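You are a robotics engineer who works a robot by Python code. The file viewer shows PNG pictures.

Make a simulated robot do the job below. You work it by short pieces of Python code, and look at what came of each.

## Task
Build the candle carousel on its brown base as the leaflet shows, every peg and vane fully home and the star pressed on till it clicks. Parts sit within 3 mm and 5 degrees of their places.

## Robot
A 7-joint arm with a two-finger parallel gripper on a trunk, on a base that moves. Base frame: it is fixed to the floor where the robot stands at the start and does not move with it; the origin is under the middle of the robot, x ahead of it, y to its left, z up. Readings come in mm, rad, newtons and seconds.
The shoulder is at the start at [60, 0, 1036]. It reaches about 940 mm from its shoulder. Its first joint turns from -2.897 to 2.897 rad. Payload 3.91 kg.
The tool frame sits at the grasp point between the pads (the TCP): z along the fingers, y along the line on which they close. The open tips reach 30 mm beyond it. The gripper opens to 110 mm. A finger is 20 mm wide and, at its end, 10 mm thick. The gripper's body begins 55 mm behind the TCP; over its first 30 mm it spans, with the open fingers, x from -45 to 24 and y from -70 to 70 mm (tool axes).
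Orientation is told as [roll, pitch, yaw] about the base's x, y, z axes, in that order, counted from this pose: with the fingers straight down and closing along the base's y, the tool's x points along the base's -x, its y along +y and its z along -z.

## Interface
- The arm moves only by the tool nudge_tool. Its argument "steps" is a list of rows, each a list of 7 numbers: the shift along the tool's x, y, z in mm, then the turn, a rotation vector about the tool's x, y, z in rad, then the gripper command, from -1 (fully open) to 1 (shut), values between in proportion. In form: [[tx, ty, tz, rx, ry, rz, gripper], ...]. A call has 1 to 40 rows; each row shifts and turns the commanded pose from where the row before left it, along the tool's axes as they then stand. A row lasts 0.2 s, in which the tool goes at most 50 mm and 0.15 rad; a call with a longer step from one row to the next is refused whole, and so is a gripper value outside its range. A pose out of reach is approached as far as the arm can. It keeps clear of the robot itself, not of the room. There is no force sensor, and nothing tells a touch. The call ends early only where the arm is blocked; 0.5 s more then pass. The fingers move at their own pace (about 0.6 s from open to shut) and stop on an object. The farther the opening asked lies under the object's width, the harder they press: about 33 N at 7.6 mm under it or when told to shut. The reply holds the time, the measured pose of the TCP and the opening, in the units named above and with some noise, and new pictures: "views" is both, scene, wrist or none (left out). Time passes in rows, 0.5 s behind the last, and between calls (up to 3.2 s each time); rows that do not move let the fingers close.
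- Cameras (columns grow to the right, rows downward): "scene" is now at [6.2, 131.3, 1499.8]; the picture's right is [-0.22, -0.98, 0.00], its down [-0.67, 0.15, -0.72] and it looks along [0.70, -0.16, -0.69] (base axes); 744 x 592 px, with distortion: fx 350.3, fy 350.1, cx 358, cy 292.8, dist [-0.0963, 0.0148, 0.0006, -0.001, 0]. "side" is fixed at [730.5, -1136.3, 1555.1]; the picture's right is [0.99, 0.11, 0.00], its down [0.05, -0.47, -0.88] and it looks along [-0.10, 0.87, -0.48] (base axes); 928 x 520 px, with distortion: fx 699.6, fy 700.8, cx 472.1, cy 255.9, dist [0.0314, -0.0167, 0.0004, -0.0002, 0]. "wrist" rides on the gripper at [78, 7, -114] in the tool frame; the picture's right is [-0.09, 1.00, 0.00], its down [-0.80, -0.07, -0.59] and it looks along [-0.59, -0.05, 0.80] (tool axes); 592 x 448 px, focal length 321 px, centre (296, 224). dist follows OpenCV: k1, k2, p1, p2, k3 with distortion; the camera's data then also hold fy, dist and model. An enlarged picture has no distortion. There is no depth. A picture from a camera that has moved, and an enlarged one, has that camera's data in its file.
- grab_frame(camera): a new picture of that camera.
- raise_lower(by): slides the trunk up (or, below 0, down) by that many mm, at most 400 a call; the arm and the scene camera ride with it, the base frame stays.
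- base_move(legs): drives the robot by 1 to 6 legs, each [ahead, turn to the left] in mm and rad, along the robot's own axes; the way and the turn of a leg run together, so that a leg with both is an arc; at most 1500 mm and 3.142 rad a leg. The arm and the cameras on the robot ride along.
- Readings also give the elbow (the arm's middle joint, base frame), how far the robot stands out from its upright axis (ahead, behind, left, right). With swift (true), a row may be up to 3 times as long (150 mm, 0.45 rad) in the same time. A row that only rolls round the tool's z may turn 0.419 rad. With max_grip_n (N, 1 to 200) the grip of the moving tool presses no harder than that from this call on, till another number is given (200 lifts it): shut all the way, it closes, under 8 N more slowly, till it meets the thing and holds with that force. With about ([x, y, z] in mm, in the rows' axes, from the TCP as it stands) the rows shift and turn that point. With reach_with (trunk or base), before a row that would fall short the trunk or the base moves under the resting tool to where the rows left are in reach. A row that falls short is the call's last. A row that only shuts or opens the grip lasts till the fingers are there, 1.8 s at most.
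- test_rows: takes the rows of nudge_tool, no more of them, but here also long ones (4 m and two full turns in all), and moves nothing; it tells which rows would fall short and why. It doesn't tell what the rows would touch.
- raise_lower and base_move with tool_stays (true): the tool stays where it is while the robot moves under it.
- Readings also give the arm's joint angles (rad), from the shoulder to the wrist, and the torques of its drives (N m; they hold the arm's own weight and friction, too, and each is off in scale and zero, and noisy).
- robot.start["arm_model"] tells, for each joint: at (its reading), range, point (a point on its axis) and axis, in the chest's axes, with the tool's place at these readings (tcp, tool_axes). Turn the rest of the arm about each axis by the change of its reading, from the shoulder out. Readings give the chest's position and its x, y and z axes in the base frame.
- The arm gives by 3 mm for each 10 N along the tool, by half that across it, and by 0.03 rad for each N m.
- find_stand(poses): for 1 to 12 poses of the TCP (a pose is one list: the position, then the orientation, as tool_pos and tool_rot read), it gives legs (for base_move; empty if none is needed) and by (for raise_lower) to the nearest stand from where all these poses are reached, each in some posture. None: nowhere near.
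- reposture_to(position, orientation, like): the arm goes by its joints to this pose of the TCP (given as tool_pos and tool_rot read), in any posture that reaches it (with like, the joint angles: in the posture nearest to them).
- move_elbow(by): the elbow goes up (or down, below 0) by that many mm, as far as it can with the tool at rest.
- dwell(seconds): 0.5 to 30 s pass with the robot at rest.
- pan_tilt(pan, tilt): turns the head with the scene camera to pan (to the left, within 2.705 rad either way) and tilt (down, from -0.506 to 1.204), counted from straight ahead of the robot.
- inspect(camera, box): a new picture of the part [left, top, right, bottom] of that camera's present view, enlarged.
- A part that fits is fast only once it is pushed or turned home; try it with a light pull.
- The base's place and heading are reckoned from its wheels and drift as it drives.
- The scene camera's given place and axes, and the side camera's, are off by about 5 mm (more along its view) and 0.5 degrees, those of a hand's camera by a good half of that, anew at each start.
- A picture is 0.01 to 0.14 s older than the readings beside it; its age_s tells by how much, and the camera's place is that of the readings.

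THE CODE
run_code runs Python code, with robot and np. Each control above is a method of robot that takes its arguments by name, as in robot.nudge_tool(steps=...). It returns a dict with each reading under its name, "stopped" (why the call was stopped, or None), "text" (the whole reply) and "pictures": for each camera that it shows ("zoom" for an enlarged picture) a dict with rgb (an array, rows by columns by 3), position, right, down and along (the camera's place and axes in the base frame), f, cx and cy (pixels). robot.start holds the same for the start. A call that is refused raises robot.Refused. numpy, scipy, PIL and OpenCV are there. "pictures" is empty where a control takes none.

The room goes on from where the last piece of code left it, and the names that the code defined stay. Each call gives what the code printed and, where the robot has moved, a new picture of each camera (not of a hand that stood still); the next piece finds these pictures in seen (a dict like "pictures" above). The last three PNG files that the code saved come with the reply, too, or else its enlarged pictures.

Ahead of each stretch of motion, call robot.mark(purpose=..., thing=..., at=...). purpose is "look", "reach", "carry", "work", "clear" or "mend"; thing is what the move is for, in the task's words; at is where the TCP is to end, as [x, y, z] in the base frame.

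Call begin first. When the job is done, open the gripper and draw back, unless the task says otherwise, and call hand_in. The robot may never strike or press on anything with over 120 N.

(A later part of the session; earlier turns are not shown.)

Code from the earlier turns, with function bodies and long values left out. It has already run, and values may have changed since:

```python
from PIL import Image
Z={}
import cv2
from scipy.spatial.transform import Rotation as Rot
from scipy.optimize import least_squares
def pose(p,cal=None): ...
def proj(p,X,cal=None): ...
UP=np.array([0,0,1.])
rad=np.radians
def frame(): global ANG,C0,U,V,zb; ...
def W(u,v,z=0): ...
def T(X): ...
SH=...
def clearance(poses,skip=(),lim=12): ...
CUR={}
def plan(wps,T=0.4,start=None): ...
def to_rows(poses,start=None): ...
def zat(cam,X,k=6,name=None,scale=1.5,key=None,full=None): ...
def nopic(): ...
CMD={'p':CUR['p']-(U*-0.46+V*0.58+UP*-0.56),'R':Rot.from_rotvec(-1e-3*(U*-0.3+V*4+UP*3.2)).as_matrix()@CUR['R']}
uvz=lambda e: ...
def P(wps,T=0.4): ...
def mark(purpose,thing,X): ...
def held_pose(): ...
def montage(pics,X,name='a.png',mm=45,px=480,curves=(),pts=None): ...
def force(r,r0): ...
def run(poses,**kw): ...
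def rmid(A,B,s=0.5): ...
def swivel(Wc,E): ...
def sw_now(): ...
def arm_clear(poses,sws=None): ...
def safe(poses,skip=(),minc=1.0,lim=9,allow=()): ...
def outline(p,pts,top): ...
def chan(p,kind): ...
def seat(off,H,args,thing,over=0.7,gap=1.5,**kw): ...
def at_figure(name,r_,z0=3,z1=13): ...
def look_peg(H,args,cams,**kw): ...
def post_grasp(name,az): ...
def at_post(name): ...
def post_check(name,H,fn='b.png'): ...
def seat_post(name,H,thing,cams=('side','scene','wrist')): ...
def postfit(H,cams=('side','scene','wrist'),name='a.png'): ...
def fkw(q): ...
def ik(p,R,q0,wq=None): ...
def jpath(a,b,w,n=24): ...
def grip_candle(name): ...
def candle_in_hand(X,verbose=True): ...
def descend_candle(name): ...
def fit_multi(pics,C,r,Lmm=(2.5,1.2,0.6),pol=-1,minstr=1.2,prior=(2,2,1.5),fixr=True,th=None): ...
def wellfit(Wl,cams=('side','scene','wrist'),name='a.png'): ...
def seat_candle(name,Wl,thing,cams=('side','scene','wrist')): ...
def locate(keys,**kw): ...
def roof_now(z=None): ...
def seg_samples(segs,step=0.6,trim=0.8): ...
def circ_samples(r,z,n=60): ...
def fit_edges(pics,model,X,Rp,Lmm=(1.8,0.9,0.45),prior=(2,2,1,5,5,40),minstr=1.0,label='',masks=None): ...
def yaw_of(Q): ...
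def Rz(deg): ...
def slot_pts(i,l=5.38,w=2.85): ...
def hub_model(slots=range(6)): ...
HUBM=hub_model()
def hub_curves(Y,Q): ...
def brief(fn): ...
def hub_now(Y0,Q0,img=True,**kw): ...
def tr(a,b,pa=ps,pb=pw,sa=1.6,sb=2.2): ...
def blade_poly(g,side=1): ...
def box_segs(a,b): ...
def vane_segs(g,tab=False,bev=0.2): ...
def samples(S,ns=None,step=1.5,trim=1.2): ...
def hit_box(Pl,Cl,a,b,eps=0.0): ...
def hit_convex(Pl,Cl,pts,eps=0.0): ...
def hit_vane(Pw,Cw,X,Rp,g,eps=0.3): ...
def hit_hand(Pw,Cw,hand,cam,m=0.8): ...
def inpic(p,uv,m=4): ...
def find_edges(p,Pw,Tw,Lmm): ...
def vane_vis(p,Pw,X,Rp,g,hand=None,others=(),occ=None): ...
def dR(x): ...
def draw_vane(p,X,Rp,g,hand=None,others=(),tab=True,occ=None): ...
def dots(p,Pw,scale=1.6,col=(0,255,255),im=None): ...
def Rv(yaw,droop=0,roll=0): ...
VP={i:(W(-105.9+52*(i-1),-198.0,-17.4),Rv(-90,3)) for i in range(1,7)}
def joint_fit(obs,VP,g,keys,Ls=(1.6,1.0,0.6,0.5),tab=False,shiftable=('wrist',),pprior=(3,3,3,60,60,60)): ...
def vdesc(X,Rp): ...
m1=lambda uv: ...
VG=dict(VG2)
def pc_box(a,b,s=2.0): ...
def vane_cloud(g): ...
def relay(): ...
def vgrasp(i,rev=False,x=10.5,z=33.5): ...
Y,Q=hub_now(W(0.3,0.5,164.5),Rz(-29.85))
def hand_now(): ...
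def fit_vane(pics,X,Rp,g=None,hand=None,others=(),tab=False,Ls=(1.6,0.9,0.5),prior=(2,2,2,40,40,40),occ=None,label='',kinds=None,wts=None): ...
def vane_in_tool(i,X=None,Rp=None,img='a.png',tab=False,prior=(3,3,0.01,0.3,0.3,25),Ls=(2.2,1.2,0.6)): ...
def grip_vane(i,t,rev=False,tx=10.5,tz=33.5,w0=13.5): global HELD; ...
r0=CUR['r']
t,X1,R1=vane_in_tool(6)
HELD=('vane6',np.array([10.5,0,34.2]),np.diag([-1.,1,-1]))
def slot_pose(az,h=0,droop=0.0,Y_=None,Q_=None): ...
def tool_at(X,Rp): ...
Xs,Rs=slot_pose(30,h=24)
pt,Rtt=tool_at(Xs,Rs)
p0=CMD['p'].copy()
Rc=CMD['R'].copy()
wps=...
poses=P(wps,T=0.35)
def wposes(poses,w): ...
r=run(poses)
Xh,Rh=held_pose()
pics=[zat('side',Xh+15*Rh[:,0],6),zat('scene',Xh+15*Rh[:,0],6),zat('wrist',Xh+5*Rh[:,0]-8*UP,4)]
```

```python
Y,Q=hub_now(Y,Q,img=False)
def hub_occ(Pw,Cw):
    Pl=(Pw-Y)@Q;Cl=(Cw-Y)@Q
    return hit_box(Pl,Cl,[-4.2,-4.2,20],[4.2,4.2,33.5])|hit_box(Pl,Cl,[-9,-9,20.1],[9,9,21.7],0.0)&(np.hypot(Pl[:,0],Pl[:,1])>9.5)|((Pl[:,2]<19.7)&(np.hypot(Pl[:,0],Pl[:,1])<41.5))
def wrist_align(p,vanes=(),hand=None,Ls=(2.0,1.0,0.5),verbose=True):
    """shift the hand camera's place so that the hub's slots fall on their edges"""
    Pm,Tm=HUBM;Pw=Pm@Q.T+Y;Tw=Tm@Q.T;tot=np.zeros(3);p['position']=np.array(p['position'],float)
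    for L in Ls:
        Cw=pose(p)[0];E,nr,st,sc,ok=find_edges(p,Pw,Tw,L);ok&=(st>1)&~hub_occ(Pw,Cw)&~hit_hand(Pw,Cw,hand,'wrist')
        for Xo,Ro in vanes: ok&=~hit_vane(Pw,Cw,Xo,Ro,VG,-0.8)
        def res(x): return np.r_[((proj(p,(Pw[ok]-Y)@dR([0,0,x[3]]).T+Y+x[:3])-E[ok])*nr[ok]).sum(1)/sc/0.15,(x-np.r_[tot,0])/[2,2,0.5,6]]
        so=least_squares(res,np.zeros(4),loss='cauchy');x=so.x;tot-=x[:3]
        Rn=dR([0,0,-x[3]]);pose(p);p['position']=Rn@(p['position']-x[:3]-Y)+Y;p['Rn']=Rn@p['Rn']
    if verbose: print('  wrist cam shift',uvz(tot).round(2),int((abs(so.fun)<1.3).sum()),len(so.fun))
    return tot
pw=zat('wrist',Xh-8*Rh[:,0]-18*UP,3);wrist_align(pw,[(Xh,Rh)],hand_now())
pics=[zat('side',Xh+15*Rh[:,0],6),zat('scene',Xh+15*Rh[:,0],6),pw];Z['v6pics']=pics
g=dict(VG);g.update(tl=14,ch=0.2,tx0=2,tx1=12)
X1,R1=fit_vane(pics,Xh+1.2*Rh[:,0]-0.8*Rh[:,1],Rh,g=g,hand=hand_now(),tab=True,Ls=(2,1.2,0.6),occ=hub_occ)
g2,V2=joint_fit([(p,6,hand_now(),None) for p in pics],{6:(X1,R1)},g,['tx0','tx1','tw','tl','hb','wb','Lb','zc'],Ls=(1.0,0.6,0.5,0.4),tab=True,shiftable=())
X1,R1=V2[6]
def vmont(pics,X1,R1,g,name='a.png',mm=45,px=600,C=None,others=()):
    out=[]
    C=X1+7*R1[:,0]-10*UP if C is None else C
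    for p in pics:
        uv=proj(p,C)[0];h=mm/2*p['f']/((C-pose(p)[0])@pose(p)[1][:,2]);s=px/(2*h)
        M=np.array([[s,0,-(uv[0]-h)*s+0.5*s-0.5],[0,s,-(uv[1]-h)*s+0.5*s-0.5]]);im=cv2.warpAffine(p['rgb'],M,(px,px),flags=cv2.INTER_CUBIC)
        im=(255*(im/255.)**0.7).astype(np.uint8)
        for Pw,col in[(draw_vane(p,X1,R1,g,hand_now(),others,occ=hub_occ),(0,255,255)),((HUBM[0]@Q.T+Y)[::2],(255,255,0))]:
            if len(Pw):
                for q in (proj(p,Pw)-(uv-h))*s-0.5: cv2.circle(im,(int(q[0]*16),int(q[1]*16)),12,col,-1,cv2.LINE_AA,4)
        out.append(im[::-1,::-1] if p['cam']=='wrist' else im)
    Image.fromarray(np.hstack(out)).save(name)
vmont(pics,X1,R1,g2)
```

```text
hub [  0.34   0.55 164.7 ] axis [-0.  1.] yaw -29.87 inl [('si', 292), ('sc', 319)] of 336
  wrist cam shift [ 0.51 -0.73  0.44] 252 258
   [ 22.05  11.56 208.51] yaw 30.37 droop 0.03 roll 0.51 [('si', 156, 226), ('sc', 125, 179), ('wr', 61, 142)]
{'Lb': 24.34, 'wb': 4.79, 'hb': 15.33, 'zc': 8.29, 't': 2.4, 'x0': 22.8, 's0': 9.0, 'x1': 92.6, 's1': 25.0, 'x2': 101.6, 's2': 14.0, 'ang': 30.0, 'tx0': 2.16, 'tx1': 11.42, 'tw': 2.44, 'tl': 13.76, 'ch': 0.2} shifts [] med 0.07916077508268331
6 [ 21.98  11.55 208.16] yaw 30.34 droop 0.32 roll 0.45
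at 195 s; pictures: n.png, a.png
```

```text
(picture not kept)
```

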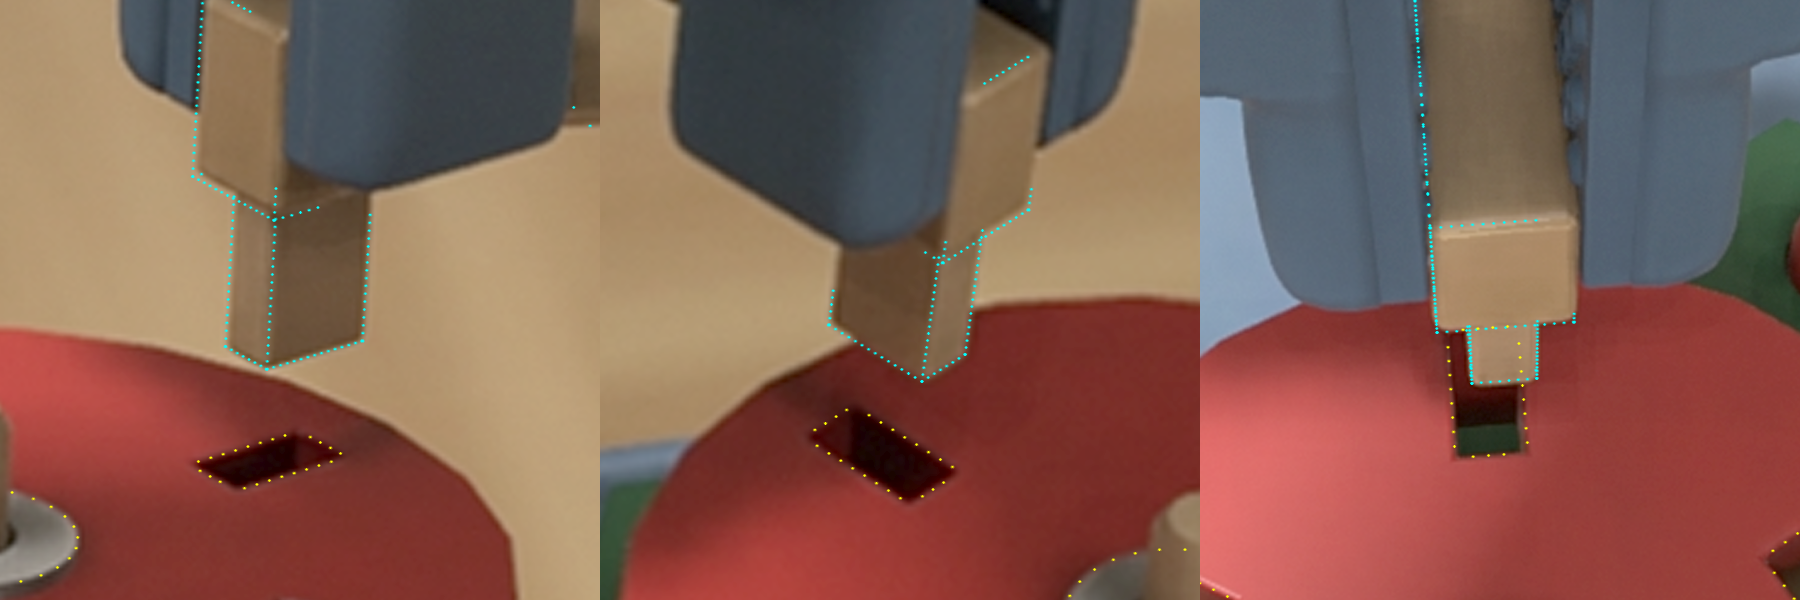

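```python
VG.update(tx0=2.15,tx1=11.45,tw=2.42,tl=13.7,ch=0.05,hb=15.1,wb=4.9,Lb=24.3,zc=8.0)
SH['vane']=vane_cloud(VG)
INST={}
def hand_from(X,Rp):
    R=Rp@HELD[2].T;return (X-R@HELD[1],R,10.0)
def tab_off(X,Rp,az):
    Xs,Rs=slot_pose(az);tb=np.array([(VG['tx0']+VG['tx1'])/2,0,-VG['tl']])
    o=(X+Rp@tb-(Xs+Rs@np.array([tb[0],0,0])))@Rs;e=Rot.from_matrix(Rs.T@Rp).as_rotvec()*180/np.pi
    return o,e,Rs
def look_vane(az,X0,R0,cams=('side','scene','wrist'),Ls=(2,1.2,0.6,0.45),img='a.png',prior=(2,2,2,15,15,20)):
    global Y,Q
    hp=[zat('side',Y+20*UP,6),zat('scene',Y+20*UP,6)]
    Y,Q=hub_fit(hp,list(INST.values())+[(X0,R0)],hand_from(X0,R0))
    pics=[zat(c,X0+15*R0[:,0],6) for c in cams if c!='wrist']
    if 'wrist' in cams:
        pw=zat('wrist',(X0+Y+20*UP)/2+0.15*(X0-Y-20*UP),3);wrist_align(pw,list(INST.values())+[(X0,R0)],hand_now());pics.append(pw)
    X1,R1=X0,R0
    for LL in(Ls[:2],Ls[2:]):
        X1,R1=fit_vane(pics,X1,R1,hand=hand_from(X1,R1),tab=True,Ls=LL,occ=hub_occ,others=list(INST.values()),prior=prior,label='vane')
    o,e,Rs=tab_off(X1,R1,az);print('  tab end from slot (out, left, up)',o.round(2),'turn deg',e.round(2))
    vmont(pics,X1,R1,VG,img,others=list(INST.values()));Z['last']=pics
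    return X1,R1,o,e,Rs
def hub_fit(pics,vanes,hand,Ls=(1.8,0.9,0.45),prior=(1,1,0.3,8,8,40)):
    Pm,Tm=HUBM;Y1,Q1=Y,Q
    for L in Ls:
        D=[]
        for p in pics:
            Pw=Pm@Q1.T+Y1;Cw=pose(p)[0];E,nr,st,sc,ok=find_edges(p,Pw,Tm@Q1.T,L);ok&=(st>1)&~hub_occ(Pw,Cw)&~hit_hand(Pw,Cw,hand,p['cam'],1.5)
            for Xo,Ro in vanes: ok&=~hit_vane(Pw,Cw,Xo,Ro,VG,-1.0)
            D.append((p,E,nr,ok,sc))
        def res(x,parts=False):
            o=[((proj(p,(Pm[ok]-[0,0,20])@(dR(x[3:])@Q).T+Y+20*Q[:,2]+x[:3])-E[ok])*nr[ok]).sum(1)/sc/0.15 if ok.any() else np.zeros(0) for p,E,nr,ok,sc in D]
            return o if parts else np.r_[np.concatenate(o),x/prior]
        so=least_squares(res,np.r_[Y1+20*Q1[:,2]-Y-20*Q[:,2],Rot.from_matrix(Q1@Q.T).as_rotvec()*1e3],loss='cauchy');Q1=dR(so.x[3:])@Q;Y1=Y+20*Q[:,2]+so.x[:3]-20*Q1[:,2]
    print('  hub top',T(Y1+20*Q1[:,2]).round(2),'axis mrad',(uvz(Q1[:,2])[:2]*1e3).round(0),'yaw %.2f'%yaw_of(Q1),[(p['name'][:2],int((abs(e)<1.3).sum()),len(e)) for p,e in zip(pics,res(so.x,True))])
    return Y1,Q1
def step_to(X1,R1,o,e,Rs,gap,v=18,rotfix=True,droop=0.3):
    """move so that the tab's end is centred, gap mm above the hub's top"""
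    d=-Rs@np.array([o[0],o[1],0])+UP*(gap-o[2]);tb=X1+R1@np.array([6.8,0,-VG['tl']])
    e2=np.radians(e-np.array([0,droop,0]));e2=np.where(abs(e2)>rad(0.6),e2,0) if rotfix else np.zeros(3)
    Qc=Rot.from_rotvec(-Rs@e2).as_matrix();pt=hand_from(X1,R1)[0]
    p1=CMD['p']+d+(Qc-np.eye(3))@(pt-tb)
    r=run(P([(p1,Qc@CMD['R'],0,v)],T=0.2))
    return tb+d+Qc@(X1-tb),Qc@R1
X1,R1,o,e,Rs=look_vane(30,X1,R1)
X1,R1=step_to(X1,R1,o,e,Rs,1.6)
X1,R1,o,e,Rs=look_vane(30,X1,R1)
```

```text
hub top [  0.34   0.56 184.7 ] axis mrad [-0.  1.] yaw -29.87 [('si', 281, 302), ('sc', 316, 326)]
  wrist cam shift [ 0.47 -0.74  0.54] 225 232
  vane [ 21.99  11.55 208.29] yaw 30.26 droop 0.31 roll 0.54 [('si', 109, 171), ('sc', 125, 151), ('wr', 37, 64)]
  vane [ 21.99  11.54 208.33] yaw 30.41 droop 0.23 roll 0.47 [('si', 166, 198), ('sc', 155, 182), ('wr', 32, 64)]
  tab end from slot (out, left, up) [ 0.97 -1.24  9.91] turn deg [0.5  0.23 0.28]
t 196.5 n 4 stop None TCP [ 27.9  17.8 234.6] err [-0.1 -0.6  0.1] mrad [4. 1. 1.] w 9.0 q [ 0.33  0.37  0.16  1.58 -0.06  1.19 -0.68]
  hub top [  0.34   0.56 184.7 ] axis mrad [-0.  1.] yaw -29.87 [('si', 261, 285), ('sc', 292, 305)]
  wrist cam shift [ 0.78 -0.57  1.08] 218 229
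  vane [ 20.47  12.14 200.61] yaw 30.21 droop 0.27 roll 0.46 [('si', 111, 168), ('sc', 124, 148), ('wr', 44, 62)]
  vane [ 20.46  12.13 200.68] yaw 30.32 droop 0.21 roll 0.42 [('si', 161, 199), ('sc', 155, 182), ('wr', 42, 64)]
  tab end from slot (out, left, up) [-0.04  0.03  2.25] turn deg [0.46 0.2  0.19]
at 197 s; pictures: scene, wrist, side, a.png
```

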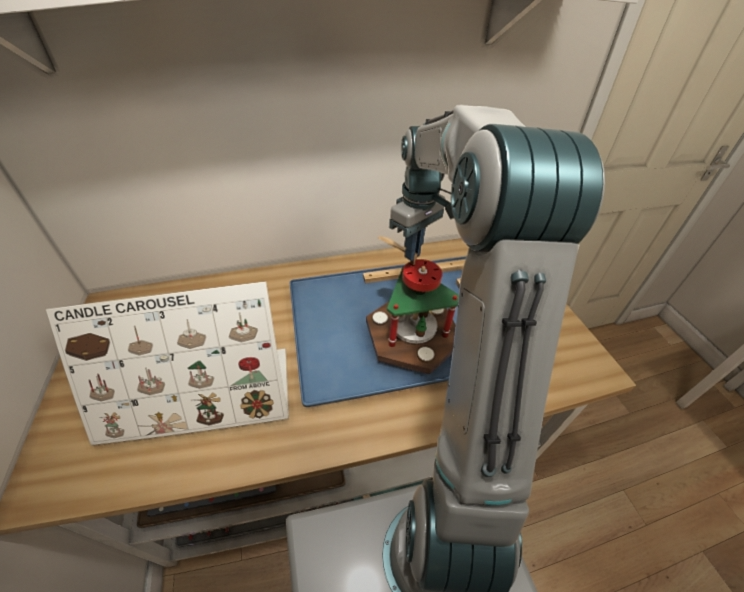

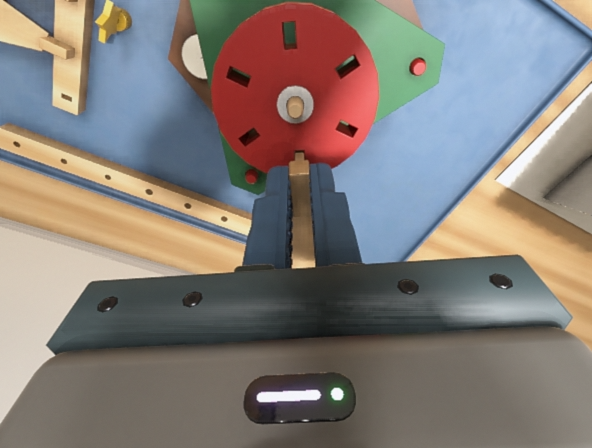

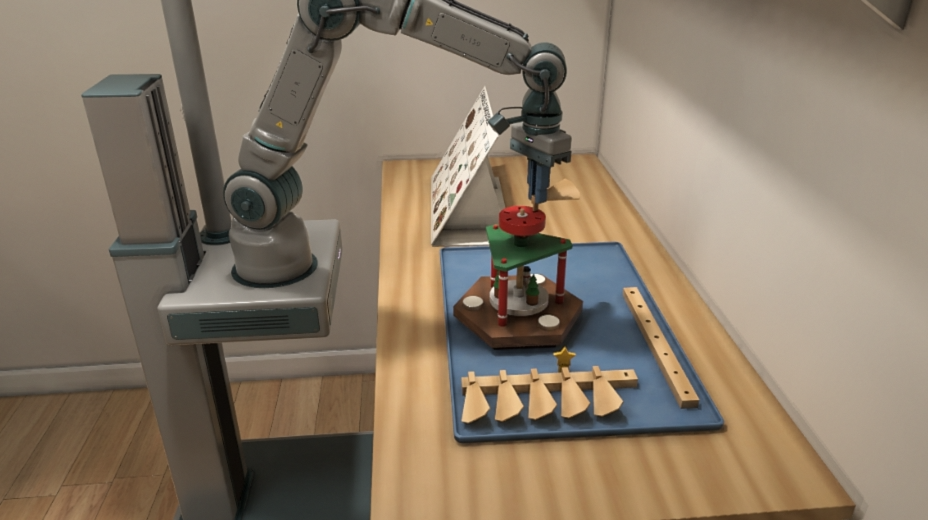

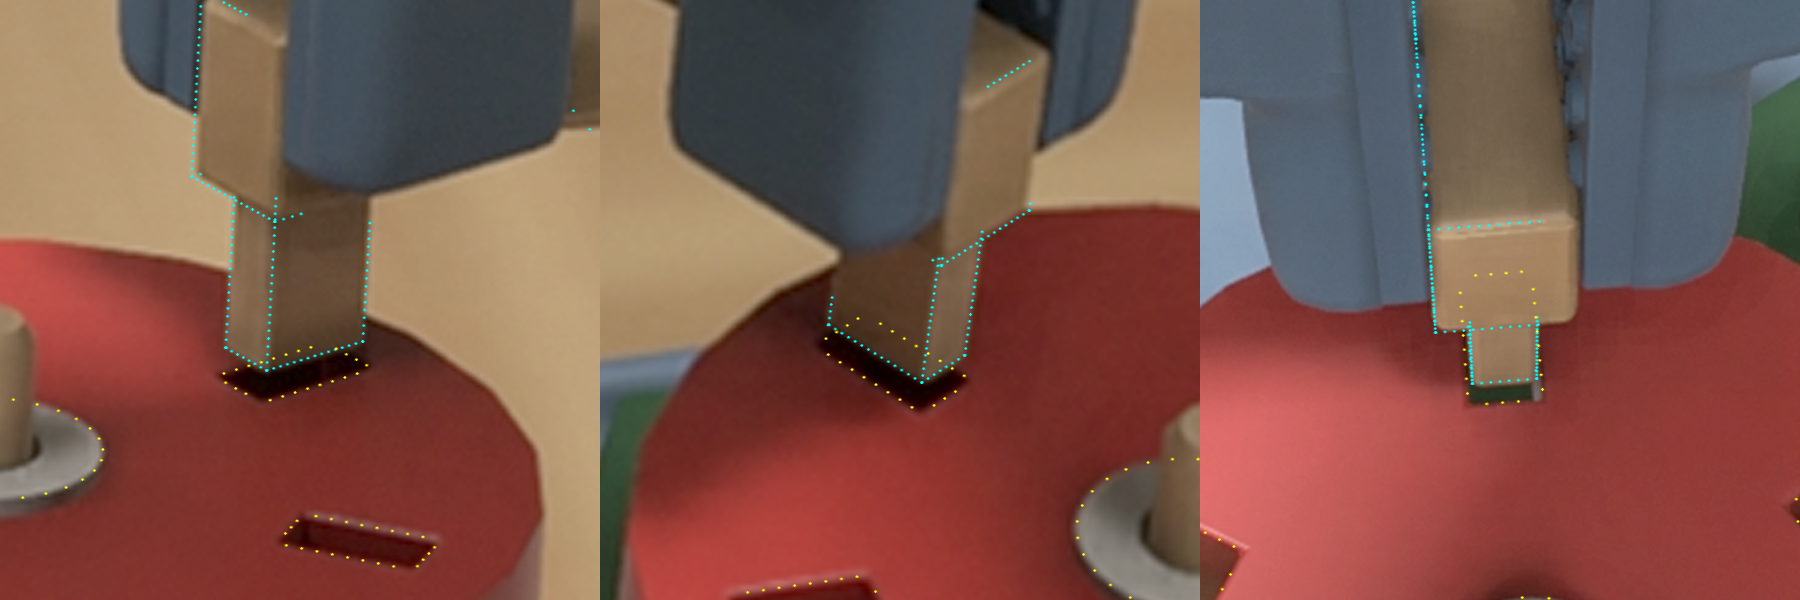

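```python
r0=CUR['r']
r=run(P([(CMD['p']-5.6*UP,None,0,12)],T=0.2));print(force(r,r0))
X1,R1,o,e,Rs=look_vane(30,X1-5.6*UP,R1,Ls=(2.5,1.2,0.6,0.45))
```

```text
t 197.5 n 4 stop None TCP [ 27.9  17.5 229.1] err [-0.  -1.1  0.3] mrad [3. 2. 1.] w 9.0 q [ 0.33  0.38  0.16  1.59 -0.06  1.18 -0.68]
[-0.1 -0.2  0.8]
  hub top [  0.34   0.56 184.7 ] axis mrad [-0.  1.] yaw -29.87 [('si', 240, 279), ('sc', 261, 298)]
  wrist cam shift [ 0.59 -0.07  0.88] 220 235
  vane [ 20.37  12.17 194.98] yaw 30.34 droop 0.29 roll 0.53 [('si', 84, 145), ('sc', 104, 126), ('wr', 30, 50)]
  vane [ 20.38  12.18 195.2 ] yaw 30.47 droop 0.33 roll 0.39 [('si', 145, 174), ('sc', 115, 153), ('wr', 42, 55)]
  tab end from slot (out, left, up) [-0.12  0.12 -3.24] turn deg [0.43 0.32 0.35]
at 197 s; pictures: scene, wrist, side, a.png
```

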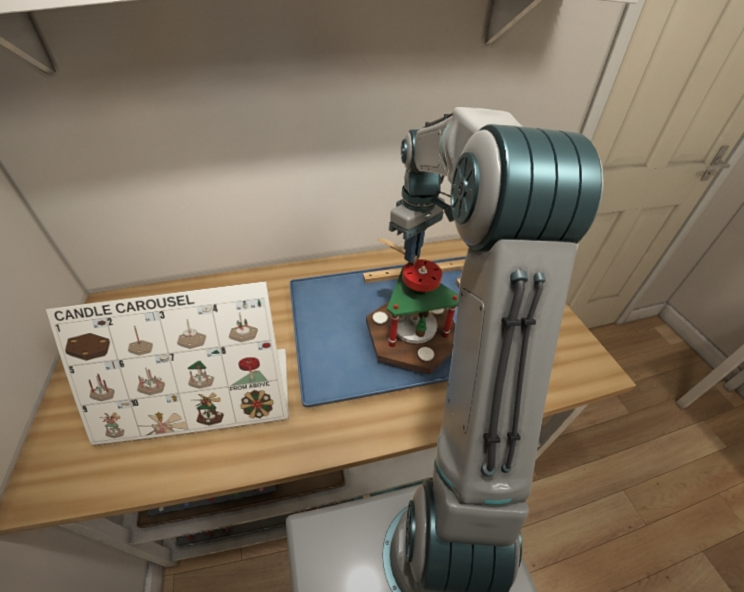

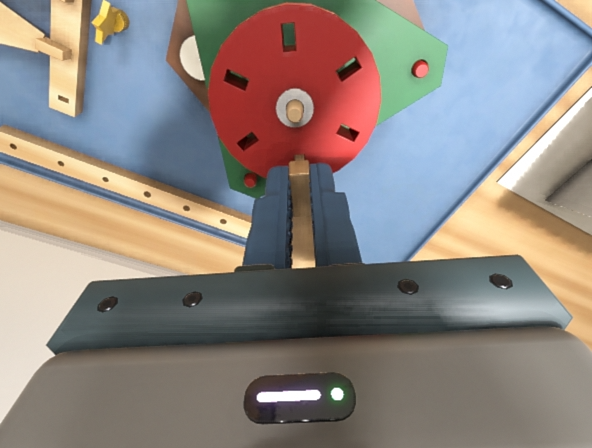

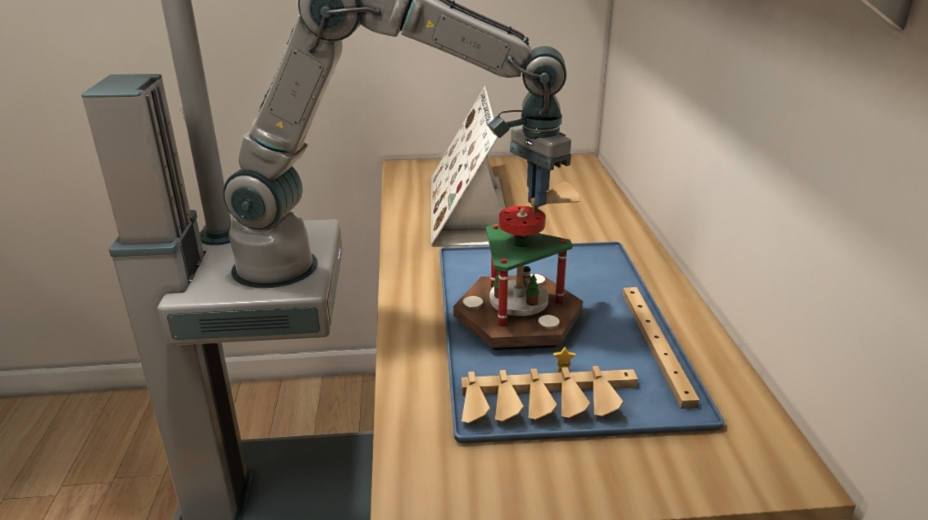

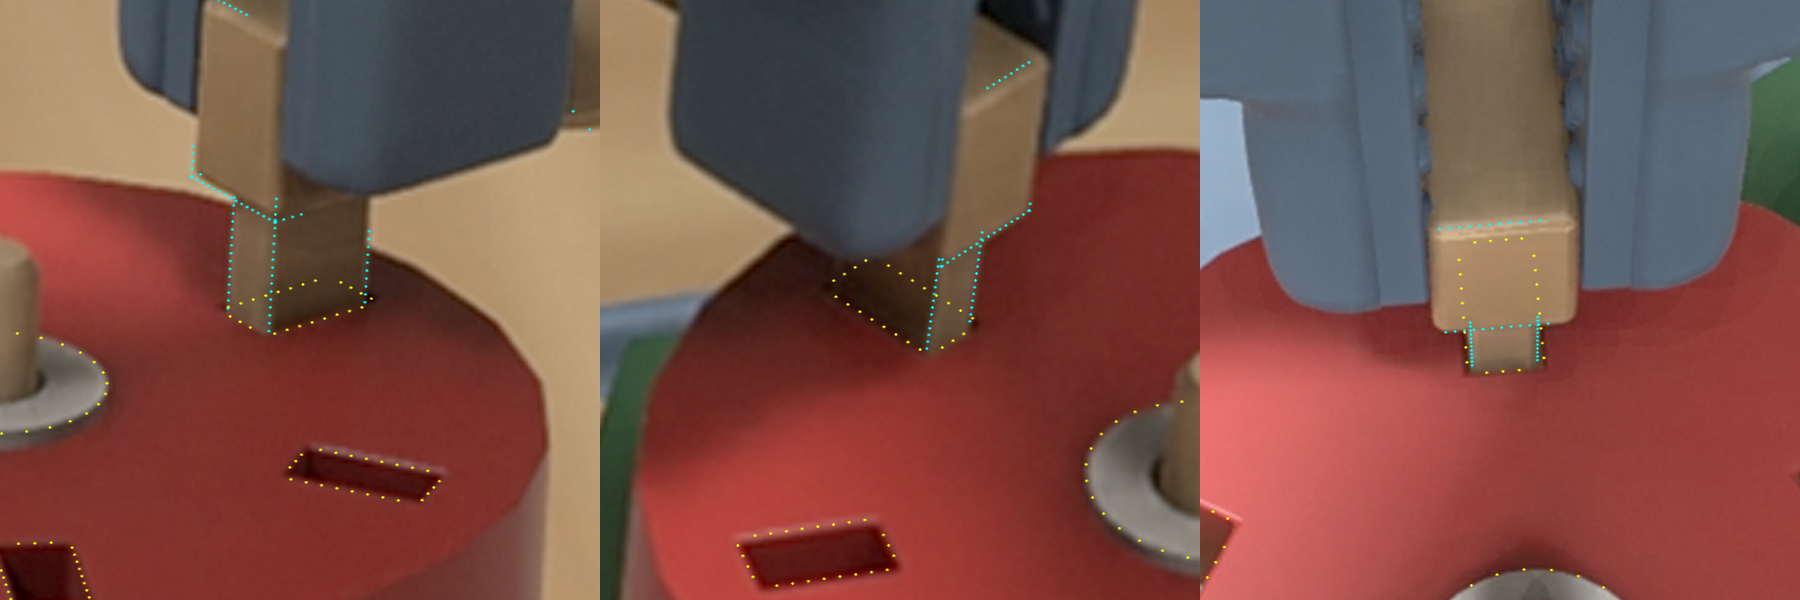

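```python
r0=CUR['r'];p0=CMD['p'].copy()
r=run(P([(p0-9*UP,None,0,25),(p0-11.7*UP,None,0,10)],T=0.2));print(force(r,r0))
X1,R1,o,e,Rs=look_vane(30,X1-10.7*UP,R1,Ls=(1.5,1.0,0.6,0.45))
```

```text
t 198.7 n 5 stop None TCP [ 26.7  17.3 218.9] err [-1.3 -0.8  1.7] mrad [2. 1. 1.] w 9.0 q [ 0.33  0.38  0.16  1.62 -0.06  1.15 -0.68]
[-2.1  0.5 -3. ]
  hub top [  0.34   0.56 184.7 ] axis mrad [-0.  1.] yaw -29.87 [('si', 26, 241), ('sc', 81, 277)]
  wrist cam shift [1.49 0.02 0.53] 178 221
  vane [ 19.21  11.94 184.51] yaw 30.34 droop 0.36 roll 0.31 [('si', 117, 142), ('sc', 114, 134), ('wr', 32, 79)]
  vane [ 19.25  11.92 184.51] yaw 30.41 droop 0.32 roll 0.35 [('si', 121, 136), ('sc', 98, 127), ('wr', 21, 37)]
  tab end from slot (out, left, up) [ -1.22   0.46 -13.92] turn deg [0.39 0.31 0.28]
at 199 s; pictures: scene, wrist, side, a.png
```

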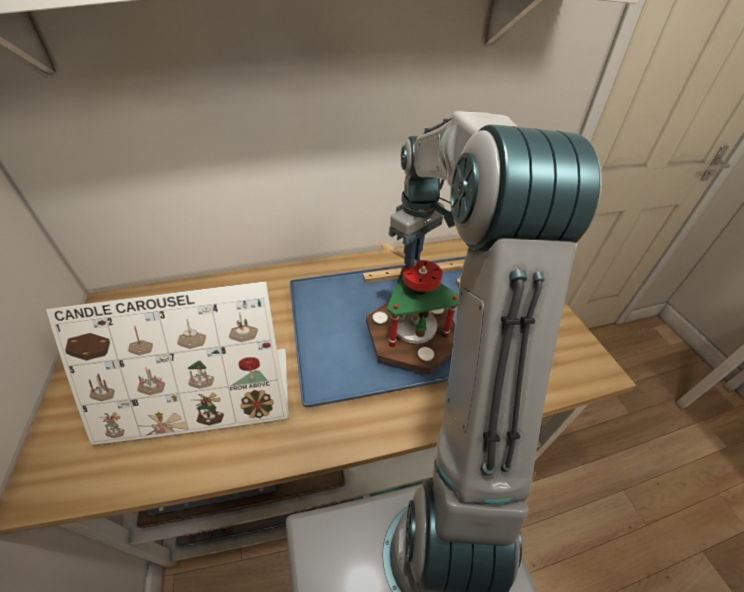

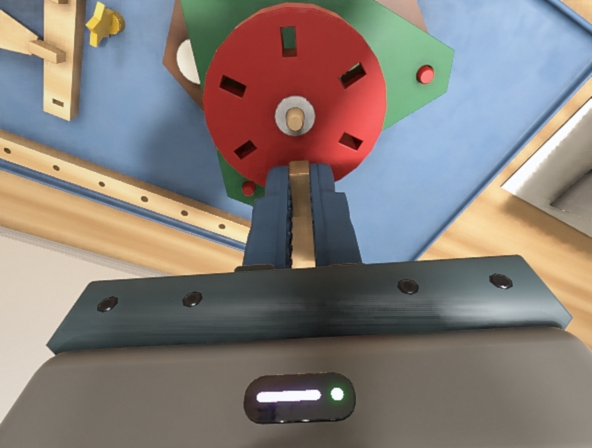

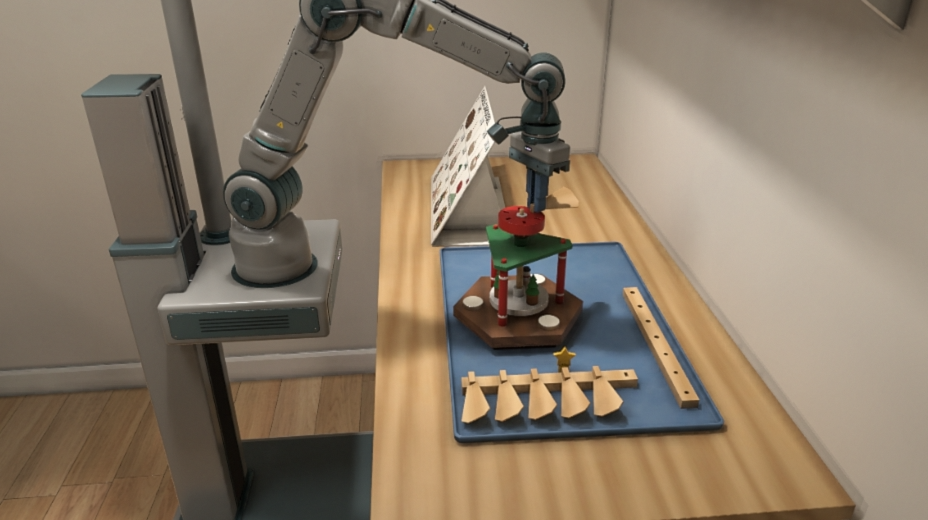

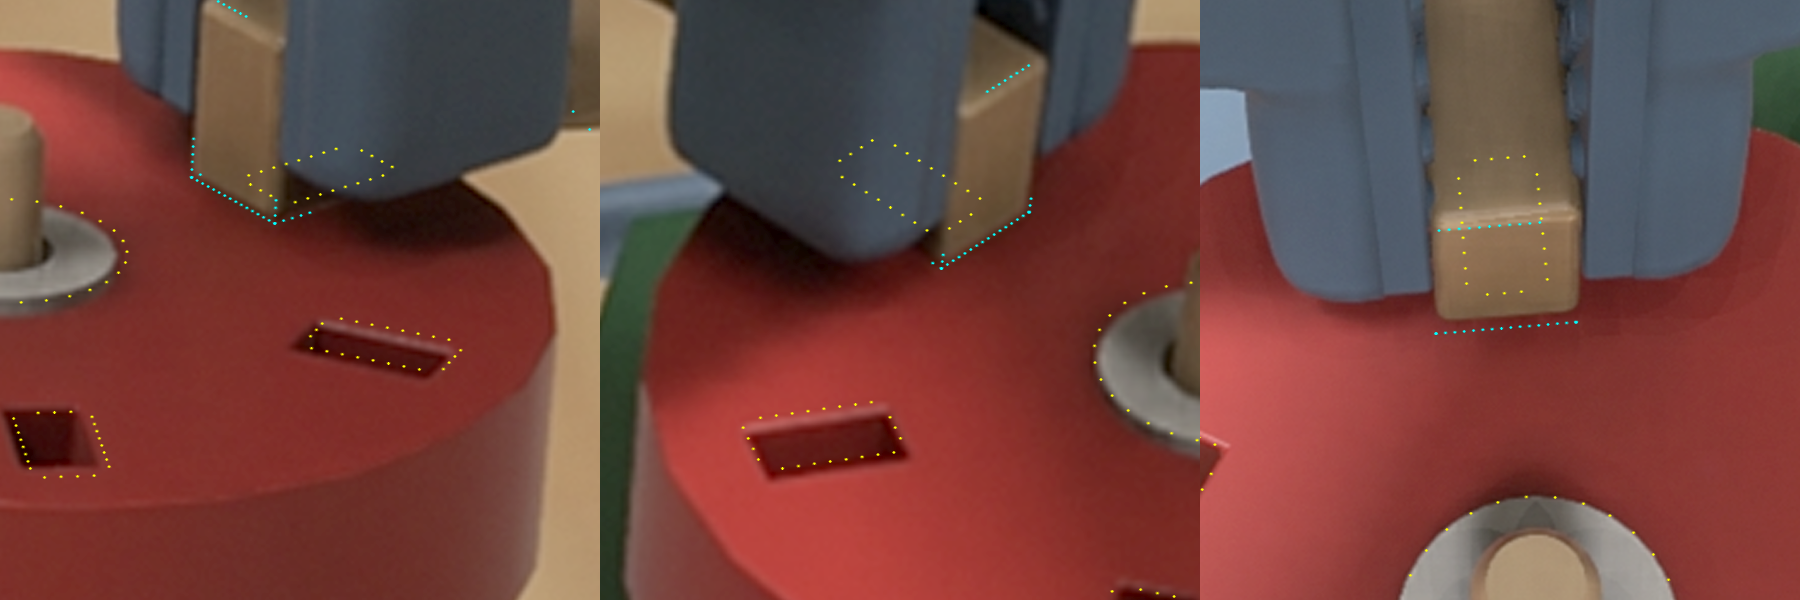

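```python
_ls=least_squares
def lsq(f,x0,**kw):
    x0=np.array(x0,float);so=_ls(lambda y,*a:f(y+x0),np.zeros(len(x0)),**kw);so.x=so.x+x0;return so
least_squares=lsq
Y,Q=hub_fit([zat('side',Y+20*UP,6),zat('scene',Y+20*UP,6)],[(X1,R1)],hand_from(X1,R1),Ls=(2.5,1.5,0.9,0.45));print(tab_off(X1,R1,30)[:2])
def let_go(i,az,nxt,rev=False,via=None,wopen=17,go=True,up=26,vias=None):
    """open, lift clear of the vane just set, and reach to just above the next one"""
    global HELD
    Xi,Ri=slot_pose(az,0.8,2.5);VPi=VP[i];VP[i]=(Xi,Ri);INST[i]=VP[i];H0=HELD;relay();HELD=None
    p0=CMD['p'].copy();Rc=CMD['R'].copy();G,Rg=vgrasp(nxt,rev) if not isinstance(nxt,tuple) else nxt;pre=G-Rg[:,2]*20
    mids=vias(p0,Rc,pre,Rg) if vias else [(via,rmid(Rc,Rg,0.6),24,220)]
    wps=[(p0+up*UP,Rc,wopen,80)]+mids+[(pre+45*UP,Rg,26,220),(pre,Rg,26,110)]
    poses=[(p0,Rc,wopen)]+plan(wps,start=(p0,Rc,wopen),T=0.3)
    c=clearance(poses,lim=9);t=robot.test_rows(steps=to_rows(poses,(p0,Rc)))['text'];ac=arm_clear(poses);print(c,ac,t,len(poses))
    ok=all(v[0]>1.5 for v in c.values()) and ac[0]>8 and t.startswith('every row')
    if not(ok and go): HELD=H0;return None
    k=next(j for j,q in enumerate(poses) if q[0][2]>p0[2]+up-3)
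    mark('clear','a vane',poses[k][0]);run(poses[:k+1])
    mark('reach','a vane' if not isinstance(nxt,tuple) else 'the star',G);return run(plan(wps[1:],start=poses[k],T=0.3))
r=let_go(6,30,5,via=W(80,-120,240))
Y,Q=hub_fit([zat('side',Y+20*UP,6),zat('scene',Y+20*UP,6)],list(INST.values()),None,Ls=(2.5,1.5,0.9,0.45))
def check_inst(i,az,img='b.png',cams=('side','scene')):
    X0,R0=slot_pose(az,0.8,2.5);pics=[zat(c,X0+35*R0[:,0],6) for c in cams]
    X1,R1=fit_vane(pics,X0,R0,Ls=(2.5,1.5,0.9,0.5),occ=hub_occ,others=[v for k,v in INST.items() if k!=i],hand=hand_now(),label='set vane %d'%i)
    o,e,Rs=tab_off(X1,R1,az);print('  tab end',o.round(2),'turn',e.round(2));INST[i]=VP[i]=(X1,R1)
    if img: vmont(pics,X1,R1,VG,img,mm=140,px=750,C=X1+25*R1[:,0])
check_inst(6,30)
t,X1,R1=vane_in_tool(5)
```

```text
hub top [ -0.56   0.48 184.91] axis mrad [33. 15.] yaw -29.88 [('si', 204, 212), ('sc', 215, 223)]
(array([  0.08,   0.02, -13.06]), array([ 0.15, -1.72,  0.28]))
{'hub/tip': (2.7, 0), 'vane6/tip': (2.5, 0)} (100.8, 20, 26) every row is in reach 21
t 200.2 n 4 stop None TCP [ 31.8   7.8 243.5] err [ 0.4 -1.3  1.1] mrad [ 1. -3. -1.] w 16.9 q [ 0.33  0.38  0.14  1.55 -0.05  1.22 -0.61]
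t 204.2 n 18 stop None TCP [ 102.1 -212.1   36. ] err [-0.1 -1.3  0.9] mrad [ 3.  0. -0.] w 25.7 q [ 0.44  1.01 -0.23  1.05  0.26  1.14  0.91]
  hub top [  0.28   0.59 184.83] axis mrad [29. 16.] yaw -29.87 [('si', 244, 244), ('sc', 274, 274)]
  set vane 6 [ 22.49  11.63 183.86] yaw 33.24 droop 3.18 roll -2.56 [('si', 36, 85), ('sc', 180, 263)]
  tab end [  1.29  -1.9  -13.98] turn [-2.72  1.2   3.12]
  wrist [ 101.17 -196.89  -17.4 ] yaw -90.07 droop 2.90 roll 0.00 [('wr', 121, 212)]
  origin in tool [12.31 -0.98 54.12]
at 204 s; pictures: scene, wrist, side, b.png, a.png
```

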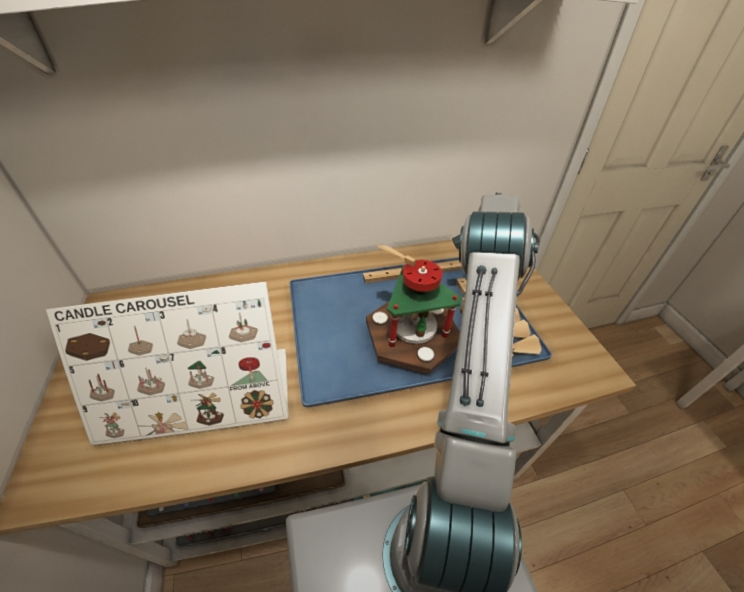

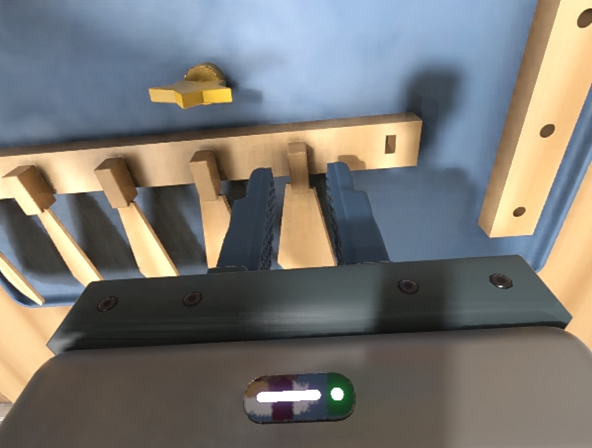

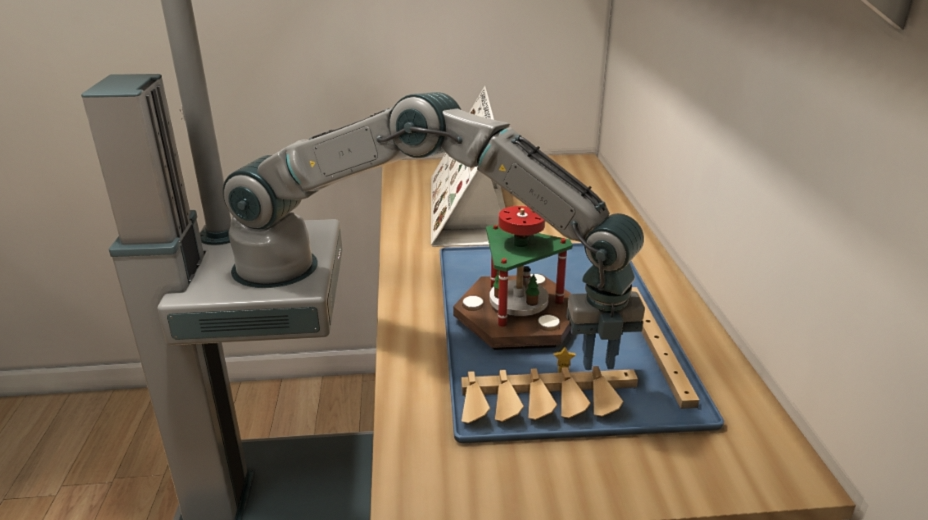

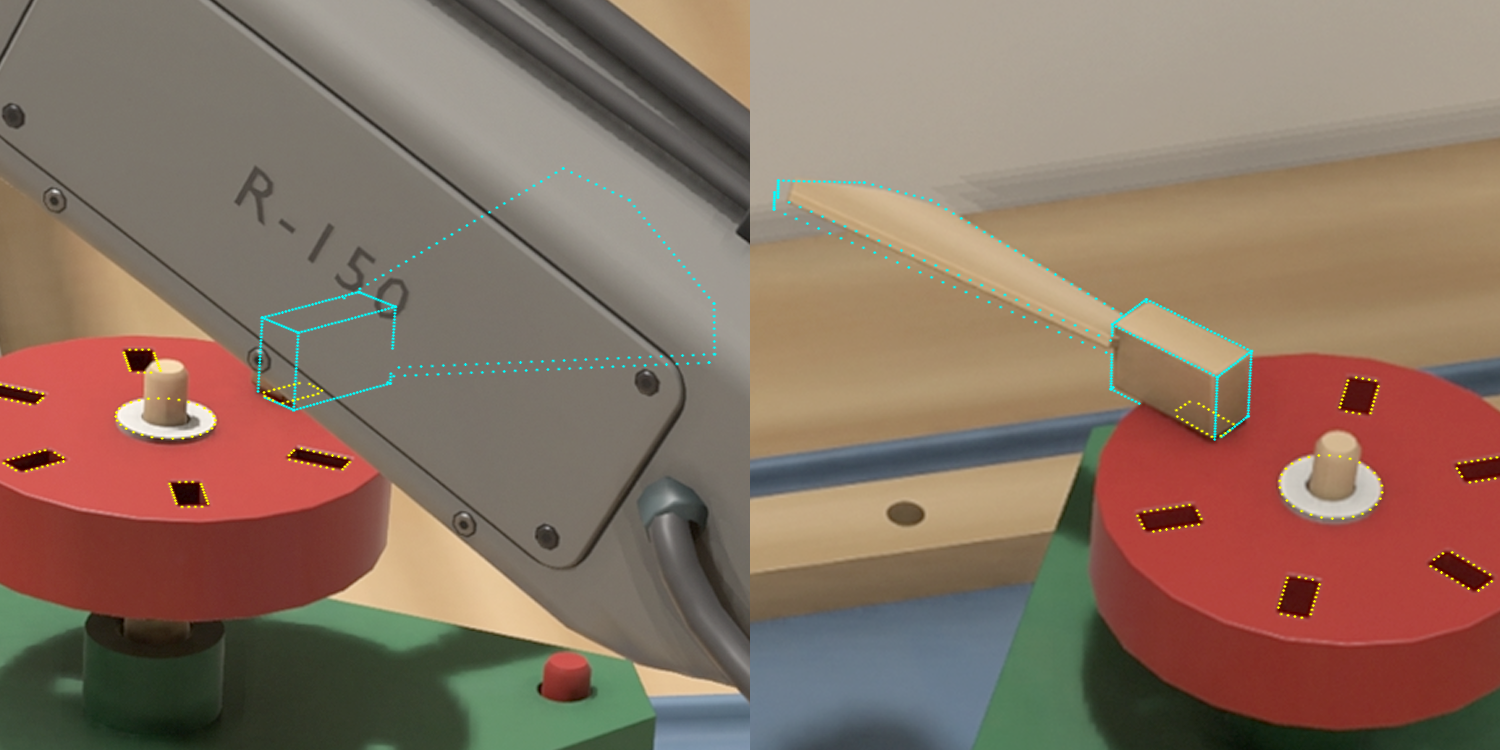

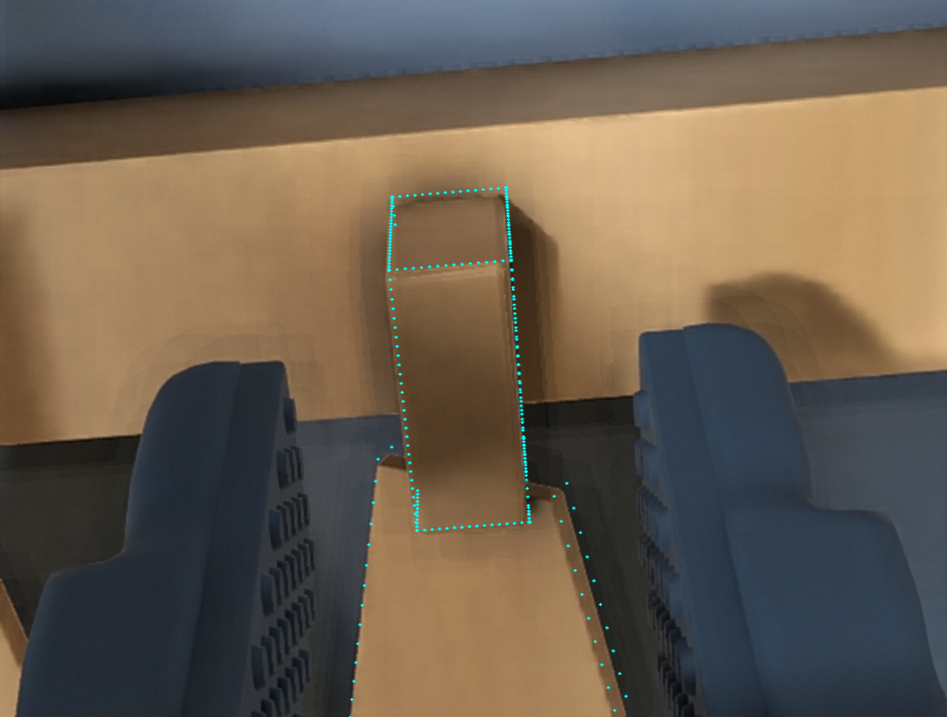

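```python
VP[6]=INST[6]=slot_pose(30,0.8,2.5);relay()
def take_vane(i,t,rev=False):
    tx=-10.5 if rev else 10.5
    d=CMD['R']@(t-np.array([tx,0,33.3]));assert np.linalg.norm(d-CMD['R'][:,2]*20)<5
    r=run(P([(CMD['p']+d,None,17,45)],T=0.25))
    t,X1,R1=vane_in_tool(i,img=None)
    assert abs(t[1])<2.5 and abs(t[0]-tx)<2.5
    dz=t[2]-33.5;t[2]=33.5+(dz if abs(dz)>1 else 0);t[0]=tx+(t[0]-tx if abs(t[0]-tx)>0.7 else 0)
    r0=CUR['r'];r=grip_vane(i,t,rev);print('  F',force(r,r0))
    p=zat('wrist',VP[i][0],4);Image.fromarray(np.hstack([cv2.resize(p['rgb'],(793,600)),cv2.resize(zat('side',VP[i][0],6)['rgb'],(1071,600))])).save('a.png')
    return r
r=take_vane(5,t)
```

```text
t 205.5 n 4 stop None TCP [ 100.9 -208.1   14.5] err [-0.5  0.8 -0.5] mrad [3. 3. 0.] w 17.0 q [ 0.44  1.03 -0.22  1.08  0.27  1.09  0.9 ]
  wrist [ 101.42 -197.88  -17.4 ] yaw -89.75 droop 2.90 roll 0.01 [('wr', 117, 177)]
  origin in tool [ 8.51  0.54 32.43]
  corr [ 0.53 -2.04  0.97]
t 205.9 n 2 stop None TCP [ 101.  -208.1   15.5] err [-0.7  2.5 -0.2] mrad [ 6.  2. -2.] w 8.6 q [ 0.44  1.03 -0.22  1.06  0.27  1.1   0.9 ]
  F [ 2.4 -4.  -0.7]
at 206 s; pictures: scene, wrist, side, n.png, a.png
```

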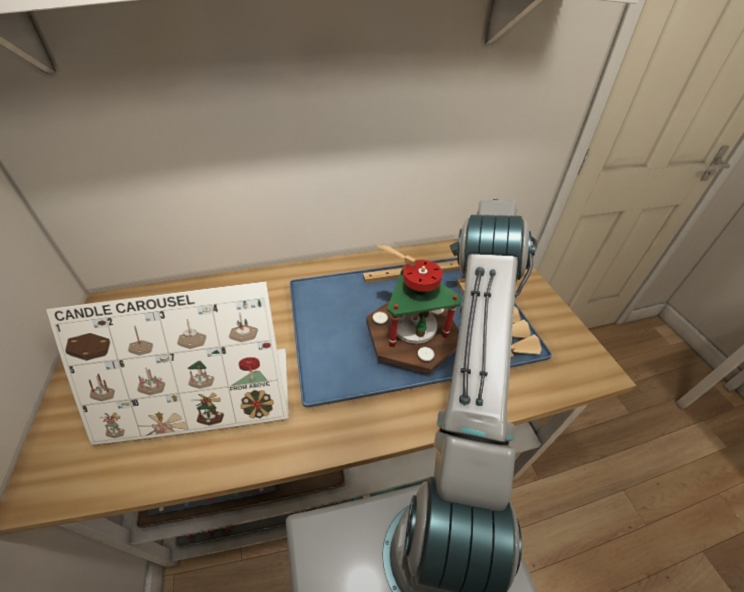

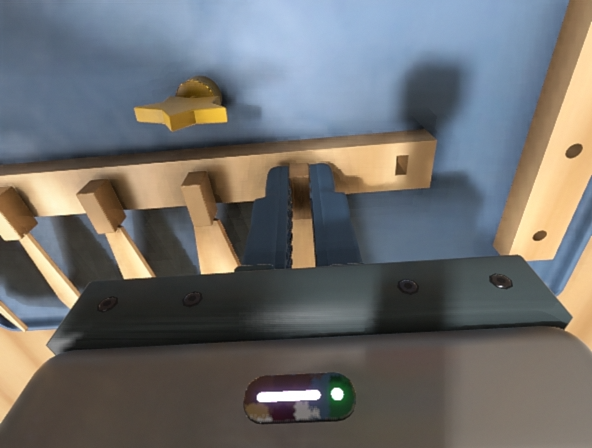

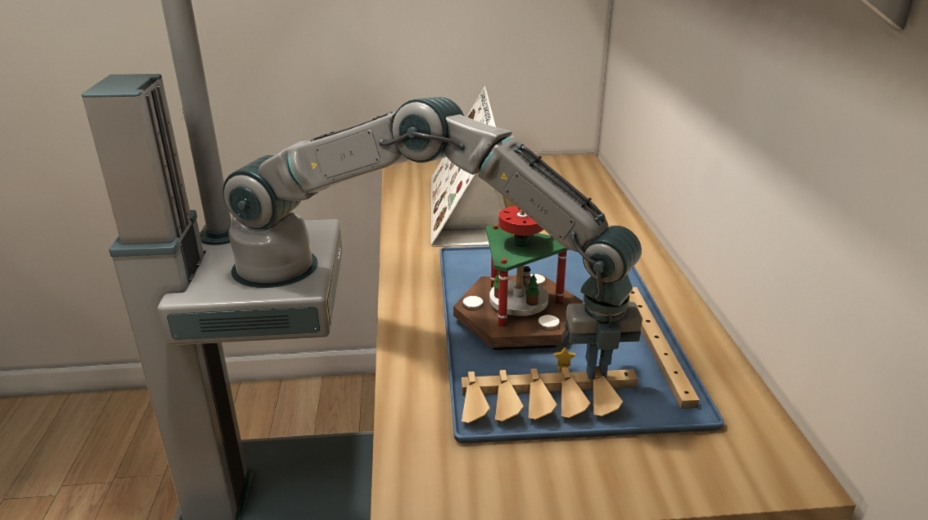

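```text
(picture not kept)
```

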